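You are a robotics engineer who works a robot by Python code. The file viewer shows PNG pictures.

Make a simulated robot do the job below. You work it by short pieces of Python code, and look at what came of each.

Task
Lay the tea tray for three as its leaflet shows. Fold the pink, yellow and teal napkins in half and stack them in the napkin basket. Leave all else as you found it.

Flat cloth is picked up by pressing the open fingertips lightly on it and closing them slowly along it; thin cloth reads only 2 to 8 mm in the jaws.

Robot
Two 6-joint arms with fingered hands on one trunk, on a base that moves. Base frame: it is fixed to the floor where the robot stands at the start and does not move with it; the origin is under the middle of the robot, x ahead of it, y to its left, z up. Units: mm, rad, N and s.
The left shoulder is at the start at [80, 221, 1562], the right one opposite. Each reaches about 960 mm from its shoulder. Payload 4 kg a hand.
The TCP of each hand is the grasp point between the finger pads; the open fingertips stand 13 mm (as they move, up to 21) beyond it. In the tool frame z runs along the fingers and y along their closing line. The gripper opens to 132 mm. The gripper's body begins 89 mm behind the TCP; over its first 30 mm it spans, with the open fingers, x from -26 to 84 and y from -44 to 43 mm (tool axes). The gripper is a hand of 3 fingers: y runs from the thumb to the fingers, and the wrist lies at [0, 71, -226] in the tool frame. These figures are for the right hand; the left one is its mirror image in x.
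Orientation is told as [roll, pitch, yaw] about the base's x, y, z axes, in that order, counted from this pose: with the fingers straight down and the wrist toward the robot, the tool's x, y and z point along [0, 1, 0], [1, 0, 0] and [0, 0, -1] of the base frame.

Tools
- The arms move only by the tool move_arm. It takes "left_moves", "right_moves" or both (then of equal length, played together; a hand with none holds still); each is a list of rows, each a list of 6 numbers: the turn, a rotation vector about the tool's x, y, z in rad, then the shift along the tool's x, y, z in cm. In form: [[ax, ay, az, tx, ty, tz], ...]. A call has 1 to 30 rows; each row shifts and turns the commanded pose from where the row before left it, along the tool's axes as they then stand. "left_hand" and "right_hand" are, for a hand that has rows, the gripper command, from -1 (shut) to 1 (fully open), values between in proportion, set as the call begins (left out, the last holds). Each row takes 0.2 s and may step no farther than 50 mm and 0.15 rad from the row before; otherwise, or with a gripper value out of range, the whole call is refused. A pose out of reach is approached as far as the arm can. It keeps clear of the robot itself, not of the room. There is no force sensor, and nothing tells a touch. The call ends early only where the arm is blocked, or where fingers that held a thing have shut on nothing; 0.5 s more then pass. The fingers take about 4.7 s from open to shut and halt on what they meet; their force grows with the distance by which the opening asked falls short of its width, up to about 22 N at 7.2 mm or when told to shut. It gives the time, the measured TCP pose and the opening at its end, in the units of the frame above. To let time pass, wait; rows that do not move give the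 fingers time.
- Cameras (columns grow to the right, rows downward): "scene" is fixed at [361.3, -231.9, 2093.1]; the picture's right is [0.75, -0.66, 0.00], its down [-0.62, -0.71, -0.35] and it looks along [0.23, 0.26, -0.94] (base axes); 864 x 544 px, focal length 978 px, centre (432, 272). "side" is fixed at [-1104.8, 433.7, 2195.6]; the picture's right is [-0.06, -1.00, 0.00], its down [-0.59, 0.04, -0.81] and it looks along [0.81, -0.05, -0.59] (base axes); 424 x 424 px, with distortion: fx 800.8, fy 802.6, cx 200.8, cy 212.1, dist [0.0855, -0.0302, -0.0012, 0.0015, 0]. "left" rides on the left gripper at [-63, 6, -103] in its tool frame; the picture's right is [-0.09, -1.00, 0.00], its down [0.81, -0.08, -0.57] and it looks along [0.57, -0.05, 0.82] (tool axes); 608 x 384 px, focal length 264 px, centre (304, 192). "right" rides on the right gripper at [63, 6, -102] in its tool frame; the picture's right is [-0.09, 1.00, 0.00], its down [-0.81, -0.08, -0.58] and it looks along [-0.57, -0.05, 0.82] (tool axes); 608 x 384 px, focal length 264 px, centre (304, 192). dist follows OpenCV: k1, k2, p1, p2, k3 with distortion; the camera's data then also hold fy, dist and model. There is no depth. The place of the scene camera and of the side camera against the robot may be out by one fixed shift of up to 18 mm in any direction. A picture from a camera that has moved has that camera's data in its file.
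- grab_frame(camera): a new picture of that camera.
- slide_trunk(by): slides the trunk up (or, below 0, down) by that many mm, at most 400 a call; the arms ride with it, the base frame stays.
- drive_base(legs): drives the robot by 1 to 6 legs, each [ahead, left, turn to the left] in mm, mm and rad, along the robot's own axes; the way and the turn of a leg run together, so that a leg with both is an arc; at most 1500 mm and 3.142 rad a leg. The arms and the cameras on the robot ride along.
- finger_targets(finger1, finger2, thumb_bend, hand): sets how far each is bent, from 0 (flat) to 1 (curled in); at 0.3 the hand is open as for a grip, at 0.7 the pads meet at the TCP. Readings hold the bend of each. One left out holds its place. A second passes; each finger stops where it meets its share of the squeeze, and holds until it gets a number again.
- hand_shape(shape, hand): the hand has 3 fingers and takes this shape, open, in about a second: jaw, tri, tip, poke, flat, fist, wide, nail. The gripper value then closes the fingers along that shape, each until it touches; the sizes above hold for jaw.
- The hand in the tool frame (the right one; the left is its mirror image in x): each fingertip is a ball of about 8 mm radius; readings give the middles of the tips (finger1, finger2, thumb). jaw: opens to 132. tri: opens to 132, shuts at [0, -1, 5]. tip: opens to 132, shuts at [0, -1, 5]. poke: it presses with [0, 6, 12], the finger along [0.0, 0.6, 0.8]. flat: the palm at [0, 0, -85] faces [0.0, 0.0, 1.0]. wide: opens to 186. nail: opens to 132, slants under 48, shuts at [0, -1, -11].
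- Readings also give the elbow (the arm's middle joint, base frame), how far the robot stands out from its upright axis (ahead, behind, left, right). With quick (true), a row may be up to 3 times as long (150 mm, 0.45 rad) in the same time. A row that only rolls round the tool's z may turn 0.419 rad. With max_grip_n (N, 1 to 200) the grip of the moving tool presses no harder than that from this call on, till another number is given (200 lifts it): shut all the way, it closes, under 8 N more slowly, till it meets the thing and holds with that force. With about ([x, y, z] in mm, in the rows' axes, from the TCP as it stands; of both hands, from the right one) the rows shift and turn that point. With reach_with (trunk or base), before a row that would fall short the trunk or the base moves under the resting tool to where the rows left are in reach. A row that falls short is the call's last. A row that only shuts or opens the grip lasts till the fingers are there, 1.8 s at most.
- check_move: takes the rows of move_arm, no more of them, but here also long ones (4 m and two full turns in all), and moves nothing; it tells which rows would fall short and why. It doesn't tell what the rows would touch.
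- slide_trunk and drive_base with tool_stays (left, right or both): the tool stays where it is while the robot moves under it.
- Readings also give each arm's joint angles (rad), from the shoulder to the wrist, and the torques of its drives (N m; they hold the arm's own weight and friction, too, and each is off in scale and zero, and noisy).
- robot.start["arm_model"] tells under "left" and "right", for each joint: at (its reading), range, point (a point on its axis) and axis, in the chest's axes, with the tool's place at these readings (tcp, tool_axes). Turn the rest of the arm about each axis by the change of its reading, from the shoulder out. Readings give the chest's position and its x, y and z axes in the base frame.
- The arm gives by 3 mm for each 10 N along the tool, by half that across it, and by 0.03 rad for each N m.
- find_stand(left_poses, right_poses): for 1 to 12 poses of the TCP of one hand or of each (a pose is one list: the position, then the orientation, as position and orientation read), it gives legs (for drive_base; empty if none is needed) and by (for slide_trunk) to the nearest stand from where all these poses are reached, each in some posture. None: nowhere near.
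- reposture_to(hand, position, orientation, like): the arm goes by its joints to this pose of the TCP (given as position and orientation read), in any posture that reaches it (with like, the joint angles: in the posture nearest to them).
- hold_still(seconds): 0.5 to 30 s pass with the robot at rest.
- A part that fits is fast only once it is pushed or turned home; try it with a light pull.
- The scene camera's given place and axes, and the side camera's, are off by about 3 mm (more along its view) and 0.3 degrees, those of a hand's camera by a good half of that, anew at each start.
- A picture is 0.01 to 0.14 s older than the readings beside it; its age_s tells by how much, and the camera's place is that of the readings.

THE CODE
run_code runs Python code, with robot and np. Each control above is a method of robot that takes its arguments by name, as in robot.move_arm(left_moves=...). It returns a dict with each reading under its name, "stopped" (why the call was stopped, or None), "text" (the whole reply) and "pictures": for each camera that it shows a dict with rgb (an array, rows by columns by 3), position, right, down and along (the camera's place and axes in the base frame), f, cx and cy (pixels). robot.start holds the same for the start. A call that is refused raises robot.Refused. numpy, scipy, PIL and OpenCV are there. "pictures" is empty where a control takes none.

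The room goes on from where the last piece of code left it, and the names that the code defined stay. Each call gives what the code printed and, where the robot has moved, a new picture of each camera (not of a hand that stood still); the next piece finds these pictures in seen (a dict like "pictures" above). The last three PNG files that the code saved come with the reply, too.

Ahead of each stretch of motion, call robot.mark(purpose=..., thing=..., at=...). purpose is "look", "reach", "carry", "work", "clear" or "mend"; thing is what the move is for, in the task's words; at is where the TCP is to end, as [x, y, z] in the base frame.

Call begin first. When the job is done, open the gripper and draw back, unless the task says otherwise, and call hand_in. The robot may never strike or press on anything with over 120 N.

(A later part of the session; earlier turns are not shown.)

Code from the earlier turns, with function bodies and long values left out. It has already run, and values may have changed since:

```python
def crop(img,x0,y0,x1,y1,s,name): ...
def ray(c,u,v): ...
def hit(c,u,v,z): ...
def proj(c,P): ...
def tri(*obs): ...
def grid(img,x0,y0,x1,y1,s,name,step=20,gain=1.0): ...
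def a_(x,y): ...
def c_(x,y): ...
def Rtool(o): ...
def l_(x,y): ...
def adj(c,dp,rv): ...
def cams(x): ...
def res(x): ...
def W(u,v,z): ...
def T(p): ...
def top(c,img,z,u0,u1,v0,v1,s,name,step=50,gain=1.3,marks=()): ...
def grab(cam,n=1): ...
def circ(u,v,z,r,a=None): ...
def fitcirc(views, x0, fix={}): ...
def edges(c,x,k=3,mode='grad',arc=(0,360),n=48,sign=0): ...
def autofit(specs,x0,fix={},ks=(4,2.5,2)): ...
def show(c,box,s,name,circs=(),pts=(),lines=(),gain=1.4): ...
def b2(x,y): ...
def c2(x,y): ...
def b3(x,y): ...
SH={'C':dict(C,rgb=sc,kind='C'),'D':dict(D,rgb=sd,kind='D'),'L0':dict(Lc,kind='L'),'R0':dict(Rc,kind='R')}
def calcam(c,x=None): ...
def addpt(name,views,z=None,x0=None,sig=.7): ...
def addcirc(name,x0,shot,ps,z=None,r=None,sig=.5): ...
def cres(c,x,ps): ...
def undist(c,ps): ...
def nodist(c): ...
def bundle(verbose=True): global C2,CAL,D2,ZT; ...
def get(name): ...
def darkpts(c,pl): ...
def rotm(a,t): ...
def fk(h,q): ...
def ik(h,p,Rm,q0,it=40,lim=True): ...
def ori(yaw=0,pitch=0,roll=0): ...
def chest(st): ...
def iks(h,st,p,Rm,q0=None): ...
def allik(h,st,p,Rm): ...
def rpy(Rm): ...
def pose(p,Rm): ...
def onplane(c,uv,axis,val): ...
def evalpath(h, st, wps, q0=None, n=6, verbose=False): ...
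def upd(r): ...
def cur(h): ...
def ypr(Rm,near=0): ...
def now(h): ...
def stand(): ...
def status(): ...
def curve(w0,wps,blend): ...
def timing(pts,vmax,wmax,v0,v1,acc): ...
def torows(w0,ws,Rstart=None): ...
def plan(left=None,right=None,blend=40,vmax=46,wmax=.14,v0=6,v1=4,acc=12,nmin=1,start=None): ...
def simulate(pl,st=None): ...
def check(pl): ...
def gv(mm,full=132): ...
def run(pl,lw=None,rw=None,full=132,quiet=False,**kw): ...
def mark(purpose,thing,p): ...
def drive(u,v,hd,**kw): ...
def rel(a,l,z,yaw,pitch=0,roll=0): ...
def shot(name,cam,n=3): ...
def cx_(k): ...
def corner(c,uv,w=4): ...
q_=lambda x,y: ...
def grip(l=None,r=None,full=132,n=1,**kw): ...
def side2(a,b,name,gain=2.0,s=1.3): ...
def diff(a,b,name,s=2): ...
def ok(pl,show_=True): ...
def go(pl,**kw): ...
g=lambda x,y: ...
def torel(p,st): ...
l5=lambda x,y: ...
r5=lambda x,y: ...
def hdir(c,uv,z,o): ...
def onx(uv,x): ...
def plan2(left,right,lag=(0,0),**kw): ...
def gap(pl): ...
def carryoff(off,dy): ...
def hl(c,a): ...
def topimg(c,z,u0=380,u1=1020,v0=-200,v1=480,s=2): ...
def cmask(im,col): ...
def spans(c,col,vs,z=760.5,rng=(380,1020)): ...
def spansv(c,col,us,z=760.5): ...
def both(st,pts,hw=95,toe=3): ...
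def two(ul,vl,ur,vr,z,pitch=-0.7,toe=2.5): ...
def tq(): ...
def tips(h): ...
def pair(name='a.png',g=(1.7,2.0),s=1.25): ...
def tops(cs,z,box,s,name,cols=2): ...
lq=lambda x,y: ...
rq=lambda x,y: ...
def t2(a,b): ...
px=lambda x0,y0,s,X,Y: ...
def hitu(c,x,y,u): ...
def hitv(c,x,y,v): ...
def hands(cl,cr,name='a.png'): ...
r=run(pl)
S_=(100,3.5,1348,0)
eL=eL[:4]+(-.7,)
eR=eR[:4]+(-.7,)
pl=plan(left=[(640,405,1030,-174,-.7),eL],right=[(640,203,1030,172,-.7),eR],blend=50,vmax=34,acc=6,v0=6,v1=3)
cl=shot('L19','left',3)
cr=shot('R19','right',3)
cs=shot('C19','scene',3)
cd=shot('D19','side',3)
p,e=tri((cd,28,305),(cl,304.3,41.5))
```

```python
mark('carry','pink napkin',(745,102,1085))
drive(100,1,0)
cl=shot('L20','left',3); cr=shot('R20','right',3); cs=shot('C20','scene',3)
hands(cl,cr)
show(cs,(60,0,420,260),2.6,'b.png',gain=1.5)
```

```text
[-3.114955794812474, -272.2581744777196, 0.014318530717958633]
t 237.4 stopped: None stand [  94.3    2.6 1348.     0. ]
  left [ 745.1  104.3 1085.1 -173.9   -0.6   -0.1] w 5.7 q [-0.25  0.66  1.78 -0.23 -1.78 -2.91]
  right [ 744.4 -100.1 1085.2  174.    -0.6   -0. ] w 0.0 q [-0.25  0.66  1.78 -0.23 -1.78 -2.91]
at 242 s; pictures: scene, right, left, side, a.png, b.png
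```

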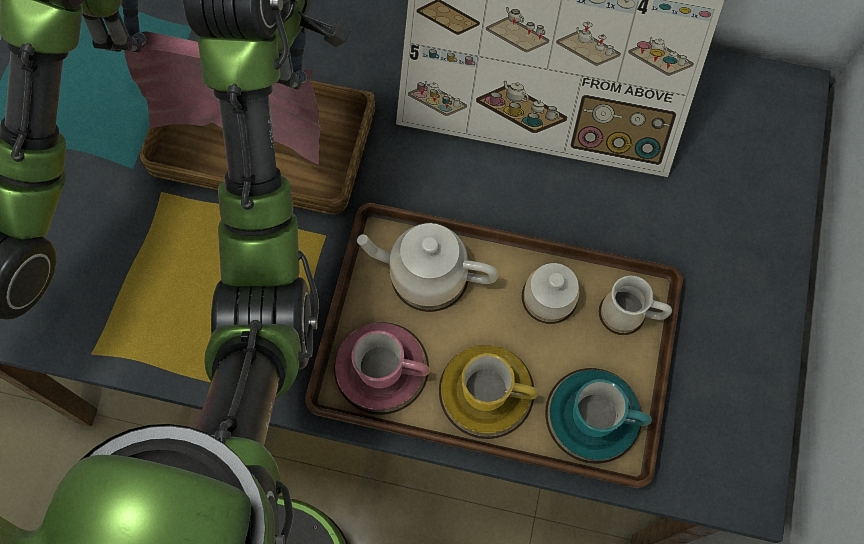

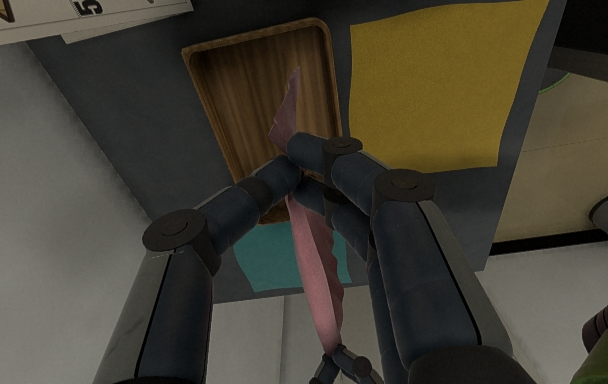

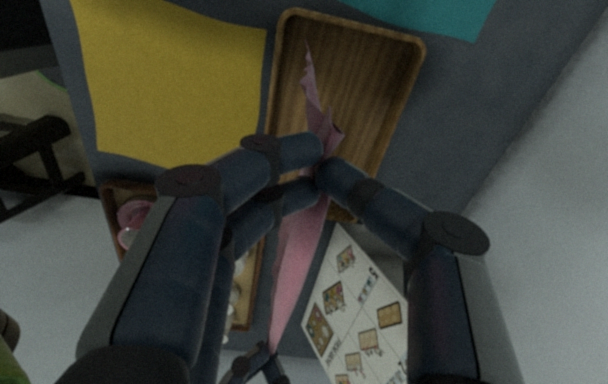

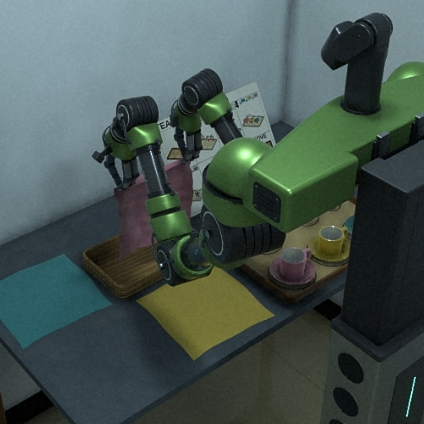

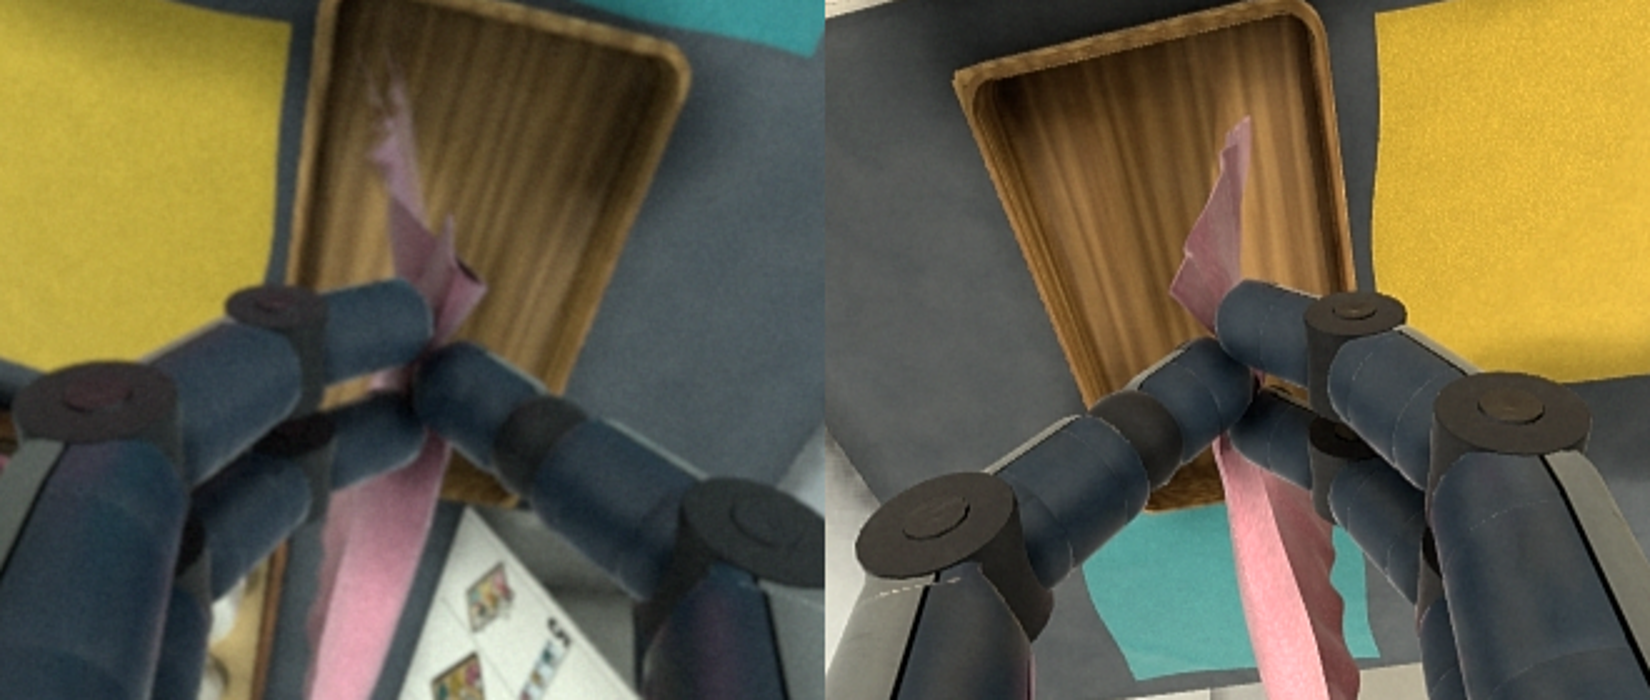

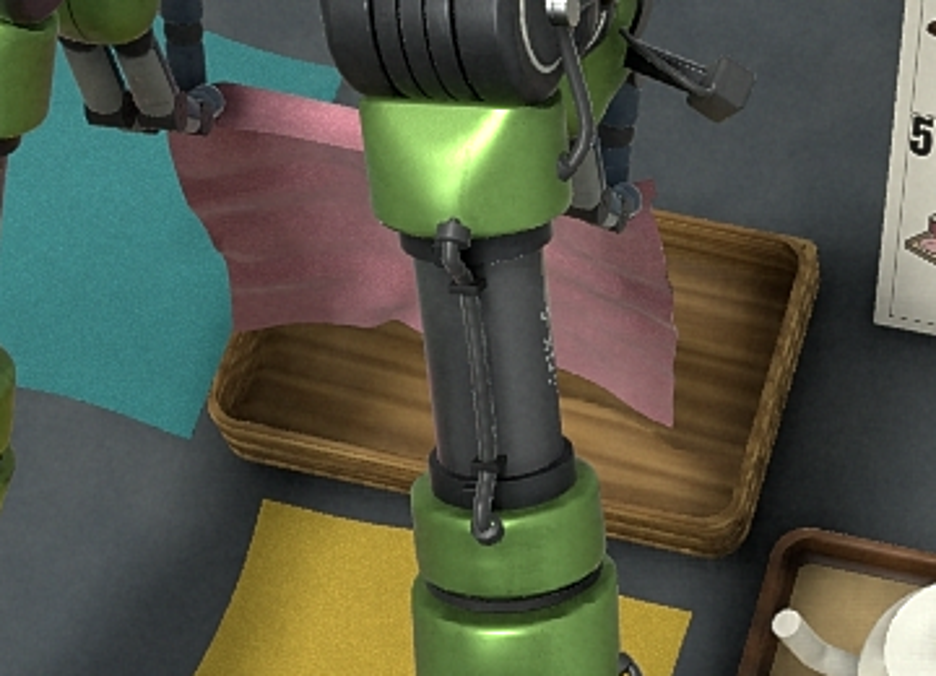

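```python
def fold1(u0,zt,dl,vc,hw=102,toe=6):
    "zt: right TCP height at touch; dl: left hand lower by"
    P=[(u0,zt+4),(u0+48,zt-30),(u0+126,zt-112)]
    return plan(left=[(u,vc+hw,z-dl,-180+toe,-.7) for u,z in P],right=[(u,vc-hw,z,180-toe,-.7) for u,z in P],blend=[12,30],vmax=22,acc=5,v0=5,v1=4)
pl=fold1(737,1009,15,-2)
simulate(pl)
print([(round(a[0]),round(a[2])) for a in pl['right']['ws']])
mark('work','pink napkin',(863,-104,897))
go(pl)
cl=shot('L21','left',3); cr=shot('R21','right',3); cs=shot('C21','scene',3); cd=shot('D21','side',3)
tops([(cl,1.6),(cr,2.0),(cs,1.5),(cd,1.6)],767,(680,920,-180,190),2,'a.png')
```

```text
left 15 rows; margins [0.1, 0.1, 0.11, 0.12, 0.14, 0.15, 0.15, 0.16, 0.17, 0.18, 0.19, 0.2, 0.21, 0.22, 0.22] max dq 0.11 q end [-0.21  0.78  0.9  -0.23 -1.03 -2.78]
right 15 rows; margins [0.09, 0.1, 0.1, 0.11, 0.12, 0.13, 0.13, 0.14, 0.15, 0.16, 0.17, 0.18, 0.18, 0.19, 0.2] max dq 0.09 q end [-0.19  0.77  0.96 -0.21 -1.08 -2.81]
[(744, 1079), (743, 1068), (741, 1053), (739, 1033), (740, 1014), (755, 1000), (771, 988), (787, 975), (802, 962), (816, 947), (829, 932), (842, 919), (852, 909), (859, 901), (863, 897)]
t 245.8 stopped: None stand [  94.4    2.3 1348.     0. ]
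  left [ 863.7   97.4  882.5 -173.9   -0.6    0. ] w 5.7 q [-0.21  0.74  0.98 -0.23 -1.06 -2.78]
  right [ 863.6 -106.6  896.8  174.    -0.6    0.1] w 0.0 q [-0.2   0.74  1.03 -0.21 -1.11 -2.81]
at 246 s; pictures: scene, right, left, side, a.png
```

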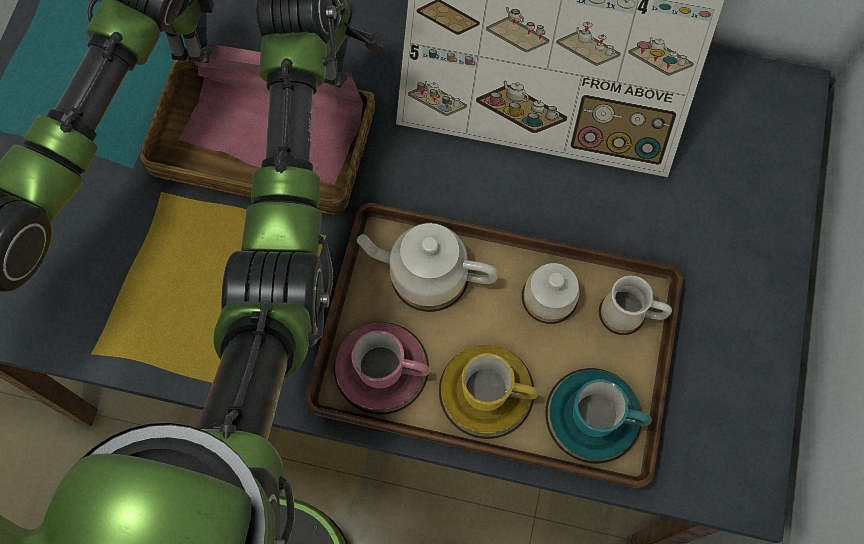

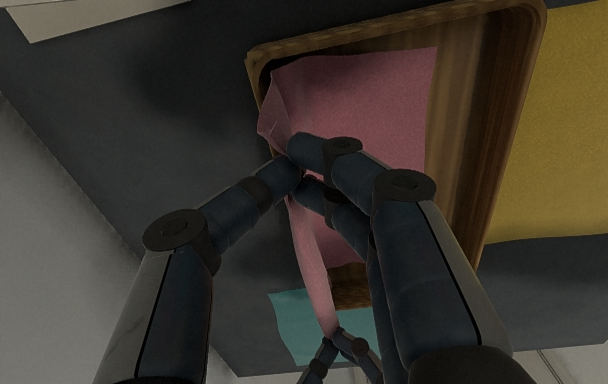

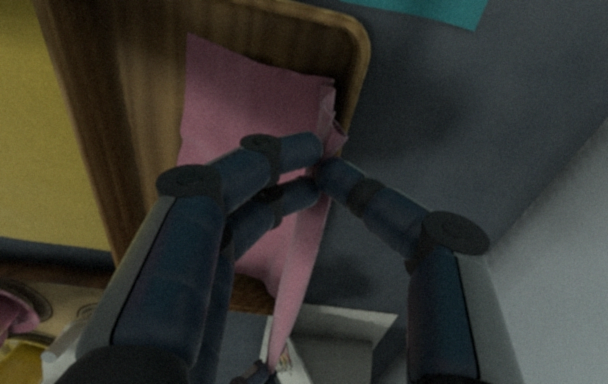

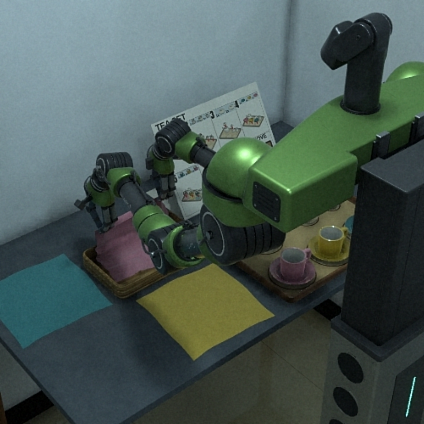

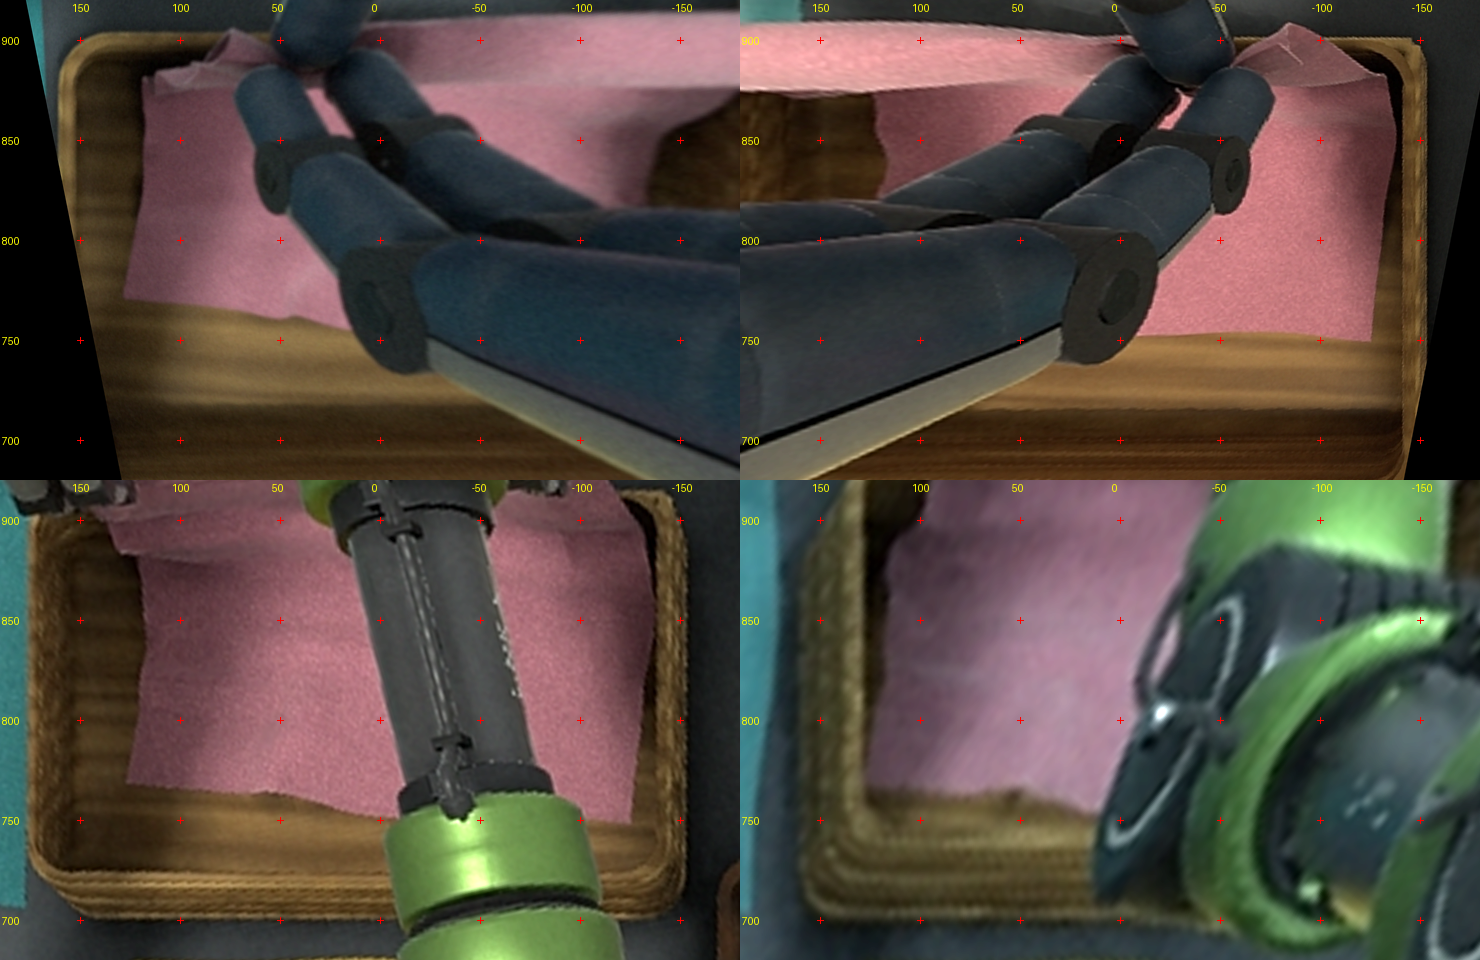

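```python
pl=plan(left=[(840,101,850,-174,-.7),(808,103,815,-174,-.7),(788,103,788,-174,-.7)],right=[(818,-103,852,174,-.7),(788,-100,815,174,-.7),(768,-99.5,788,174,-.7)],blend=20,vmax=20,acc=5,v0=5,v1=3)
print([round(float(np.linalg.norm(a[:3]-b[:3]))) for a,b in zip(pl['left']['ws'],pl['right']['ws'])])
mark('work','pink napkin',(768,-99.5,788))
go(pl)
cl=shot('L22','left',3); cr=shot('R22','right',3); cs=shot('C22','scene',3); cd=shot('D22','side',3)
tops([(cl,1.6),(cr,2.0),(cs,1.5),(cd,1.6)],769,(680,920,-180,190),2,'a.png')
print(tq())
```

```text
[205, 205, 205, 205, 205, 204, 204, 204, 204, 203]
t 248.3 stopped: None stand [  94.4    2.3 1348.     0. ]
  left [ 787.2  104.1  788.9 -173.9   -0.5    0.1] w 5.7 q [-0.23  0.48  1.16 -0.26 -0.99 -2.74]
  right [767.8 -99.  788.  173.9  -0.6   0.1] w 0.0 q [-0.24  0.42  1.24 -0.26 -1.02 -2.73]
{'left': [0.7, 17.4, 9.3, -0.2, 0.4, 0.0], 'right': [-0.2, 18.0, 10.2, -0.1, 0.8, -0.3]}
at 248 s; pictures: scene, right, left, side, a.png
```

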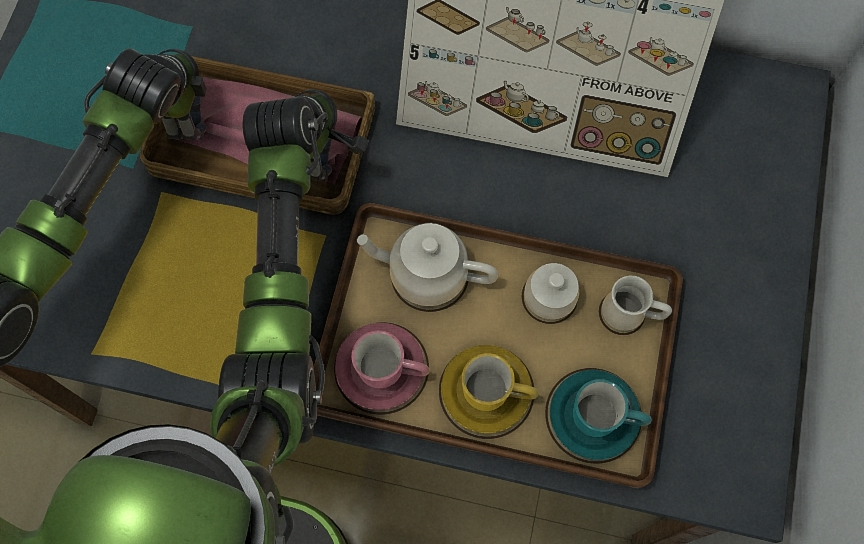

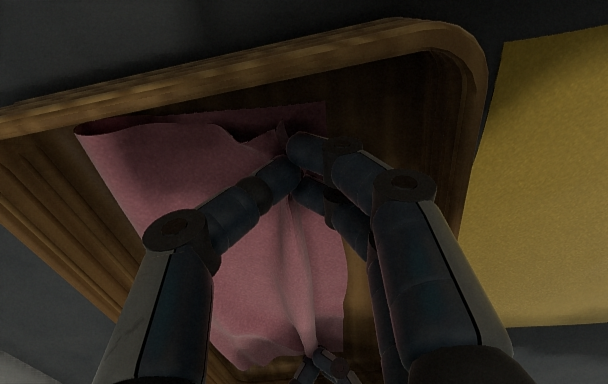

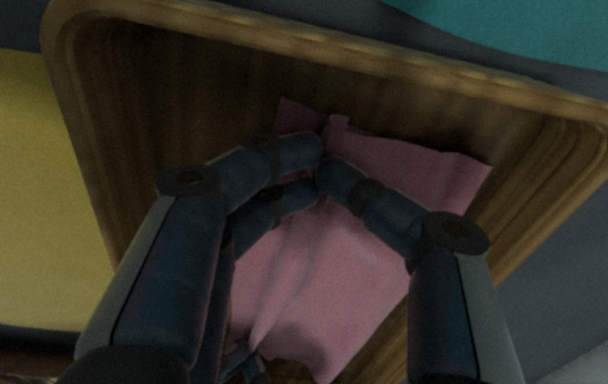

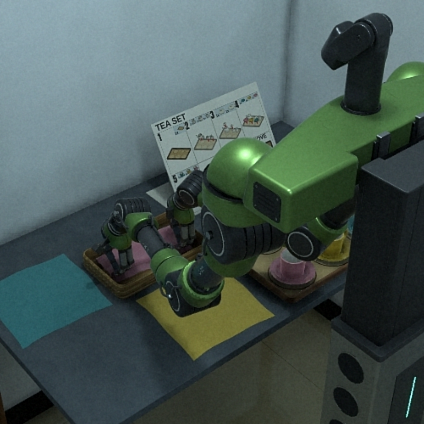

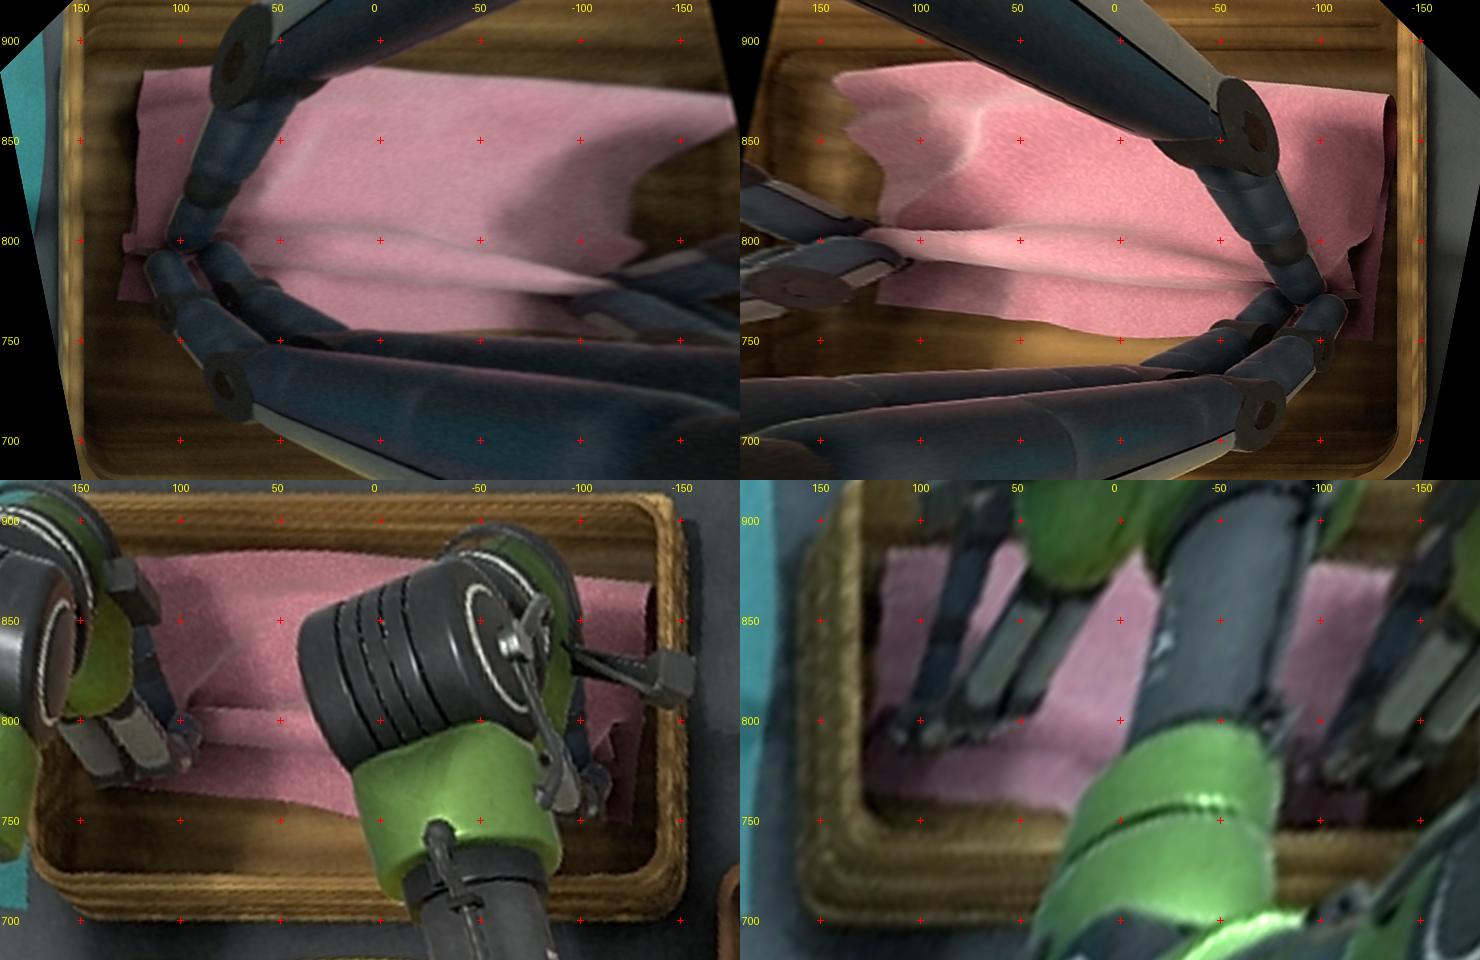

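```python
show(cl,(210,80,400,384),3.4,'a.png',gain=2.6)
show(cr,(200,80,390,384),3.4,'b.png',gain=3.0)
show(cs,(170,60,380,200),5,'c.png',gain=2)
```

```text
at 248 s; pictures: a.png, b.png, c.png
```

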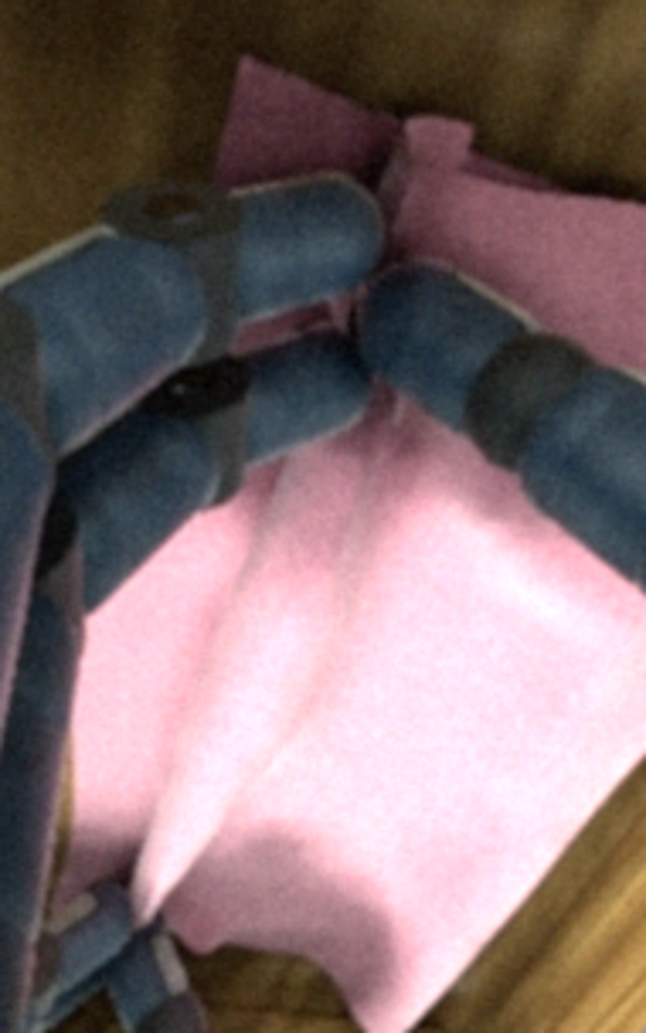

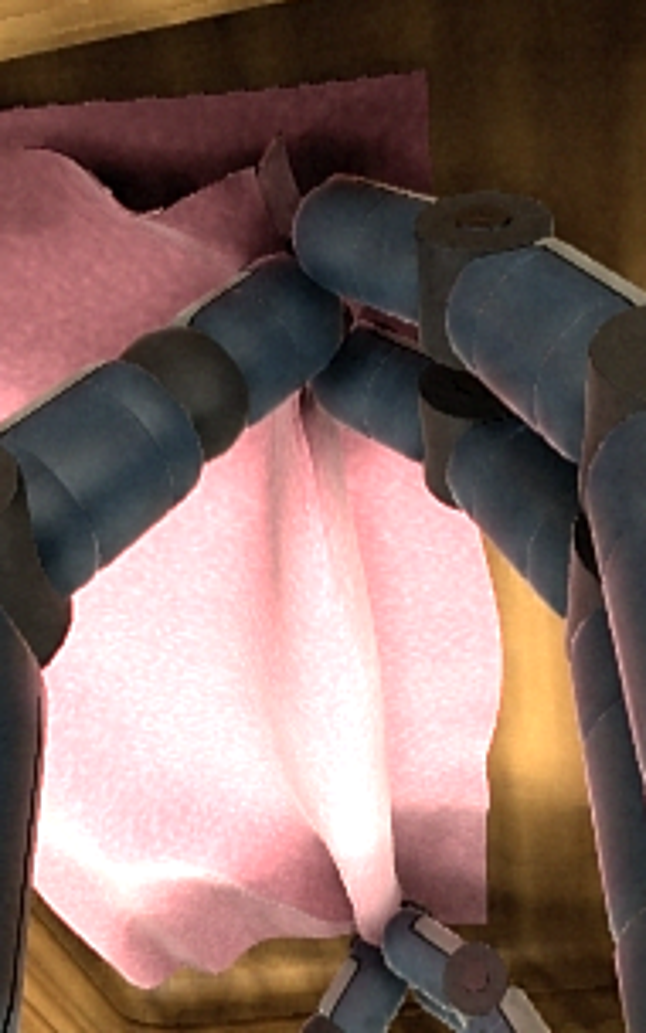

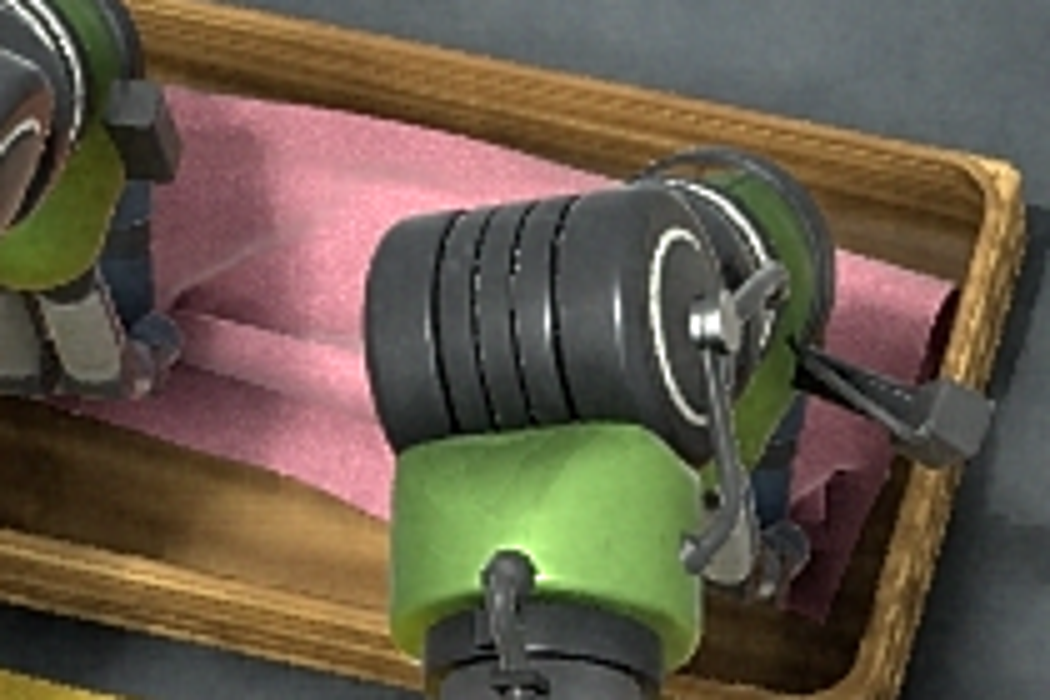

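```python
p0,Rm=cur('right')
def toolhit(c,x,y,xt):
    o,d=ray(c,x,y);o=Rm.T@(T(o)-p0) if False else None
    return None
pos=np.array([63,6,-102.]);R_=np.array([-.09,1,0]);D_=np.array([-.81,-.08,-.58]);A__=np.array([-.57,-.05,.82])
def th(x,y,xt):
    d=A__+R_*(x-304)/264+D_*(y-192)/264;t=(xt-pos[0])/d[0];return (pos+t*d).round()
print('knuckle1',th(343,145,22),'outer',th(362,146,22),'knuckle2',th(404,182,23),'outer',th(435,183,23))
print('thumb k1',th(255,187,8),'k2',th(175,229,11),'outer',th(143,238,11))
```

```text
knuckle1 [ 22.  16. -16.] outer [ 22.  23. -18.] knuckle2 [ 23.  29. -43.] outer [ 23.  37. -45.]
thumb k1 [  8. -18. -17.] k2 [ 11. -39. -42.] outer [ 11. -47. -45.]
at 248 s; pictures: none, as the robot has not moved
```

```python
c13=calcam(SH['C13'])
top(c13,c13['rgb'],762,380,720,-190,180,2.6,'a.png',gain=1.3)
tops([(calcam(SH['L19']),1.7),(calcam(SH['R19']),2.0),(c13,1.4),(calcam(SH['D22']),1.6)],762,(680,1020,140,480),1.8,'b.png')
```

```text
at 248 s; pictures: a.png, b.png
```

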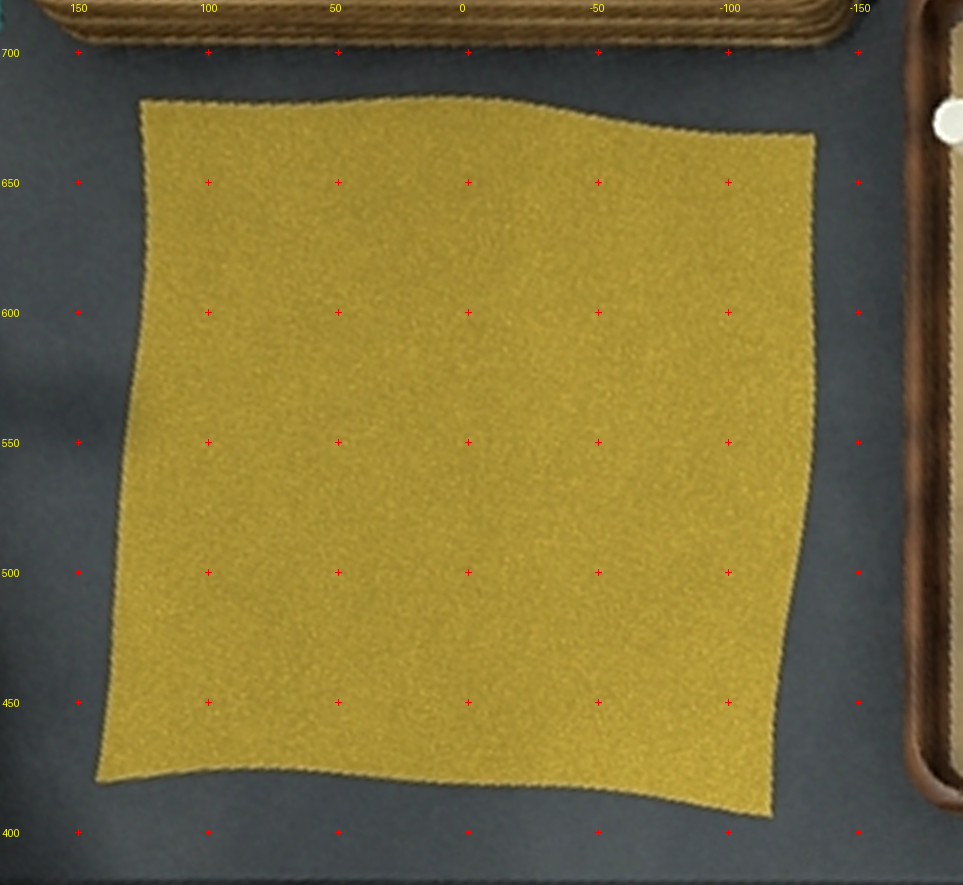

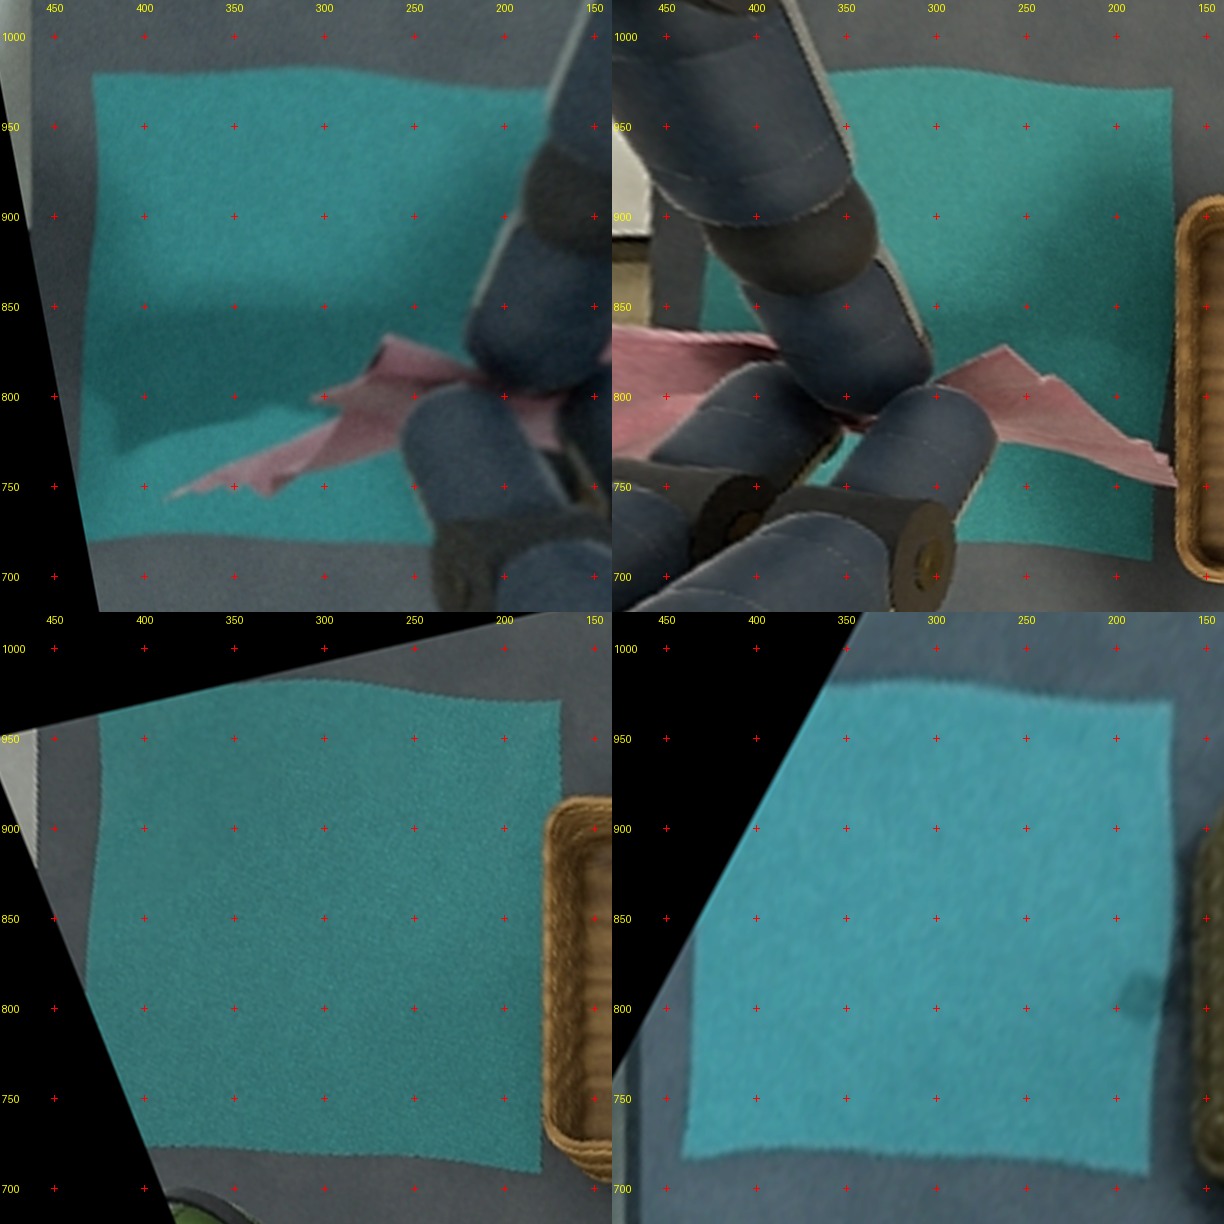

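```python
mark('work','pink napkin',(758,-99,787))
pl=plan(left=[(777,104,787,-174,-.7)],right=[(758,-99,787,174,-.7)],vmax=6,acc=3,v0=3,v1=2)
go(pl,quiet=True)
mark('clear','pink napkin',(758,-99,850))
grip(l=36,r=36,max_grip_n=200)
YL=(433,115.5);YR=(420.5,-89.5)
pl=plan(left=[(776,104,862,-174,-.7),(YL[0]+25,YL[1],850,-174,-.7),(*YL,800,-174,-.7)],right=[(757,-99,862,174,-.7),(YR[0]+25,YR[1],850,174,-.7),(*YR,800,174,-.8)],blend=[35,45],vmax=44,acc=10,v0=6,v1=5)
simulate(pl);print([(round(a[0]),round(a[2])) for a in pl['right']['ws']])
mark('reach','yellow napkin',(*YR,774))
go(pl)
cl=shot('L23','left',3); cr=shot('R23','right',3); cs=shot('C23','scene',4); cd=shot('D23','side',4)
tops([(cs,1.5),(cd,1.6)],769,(680,920,-180,190),2.2,'a.png')
show(cs,(130,45,390,225),4.5,'b.png',gain=1.6)
hands(cl,cr,'c.png')
```

```text
t 251.1 stopped: None stand [  94.4    2.3 1348.     0. ]
  left [ 776.8  103.7  786.4 -174.3   -1.     0. ] w 36.2 q [-0.23  0.45  1.19 -0.25 -1.   -2.75]
  right [758.2 -99.7 786.8 174.   -0.7   0.1] w 37.0 q [-0.25  0.4   1.28 -0.26 -1.03 -2.73]
left 14 rows; margins [0.25, 0.24, 0.22, 0.21, 0.22, 0.23, 0.24, 0.27, 0.3, 0.35, 0.31, 0.32, 0.34, 0.36] max dq 0.17 q end [-0.54 -0.43  2.21 -0.42 -1.24 -2.47]
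right 14 rows; margins [0.26, 0.25, 0.23, 0.22, 0.23, 0.25, 0.28, 0.31, 0.36, 0.34, 0.31, 0.32, 0.35, 0.36] max dq 0.15 q end [-0.65 -0.42  2.2  -0.47 -1.29 -2.36]
[(758, 797), (758, 815), (755, 842), (728, 861), (688, 859), (647, 858), (606, 856), (566, 855), (525, 853), (485, 851), (452, 841), (433, 823), (424, 808), (420, 800)]
t 255.3 stopped: None stand [  94.4    2.3 1348.     0. ]
  left [ 433.1  115.   799.3 -173.8   -0.5    0.1] w 36.5 q [-0.55 -0.44  2.22 -0.43 -1.23 -2.45]
  right [420.5 -89.1 800.5 174.   -0.9  -0. ] w 36.7 q [-0.67 -0.42  2.21 -0.48 -1.3  -2.35]
at 255 s; pictures: scene, right, left, side, a.png, b.png, c.png
```

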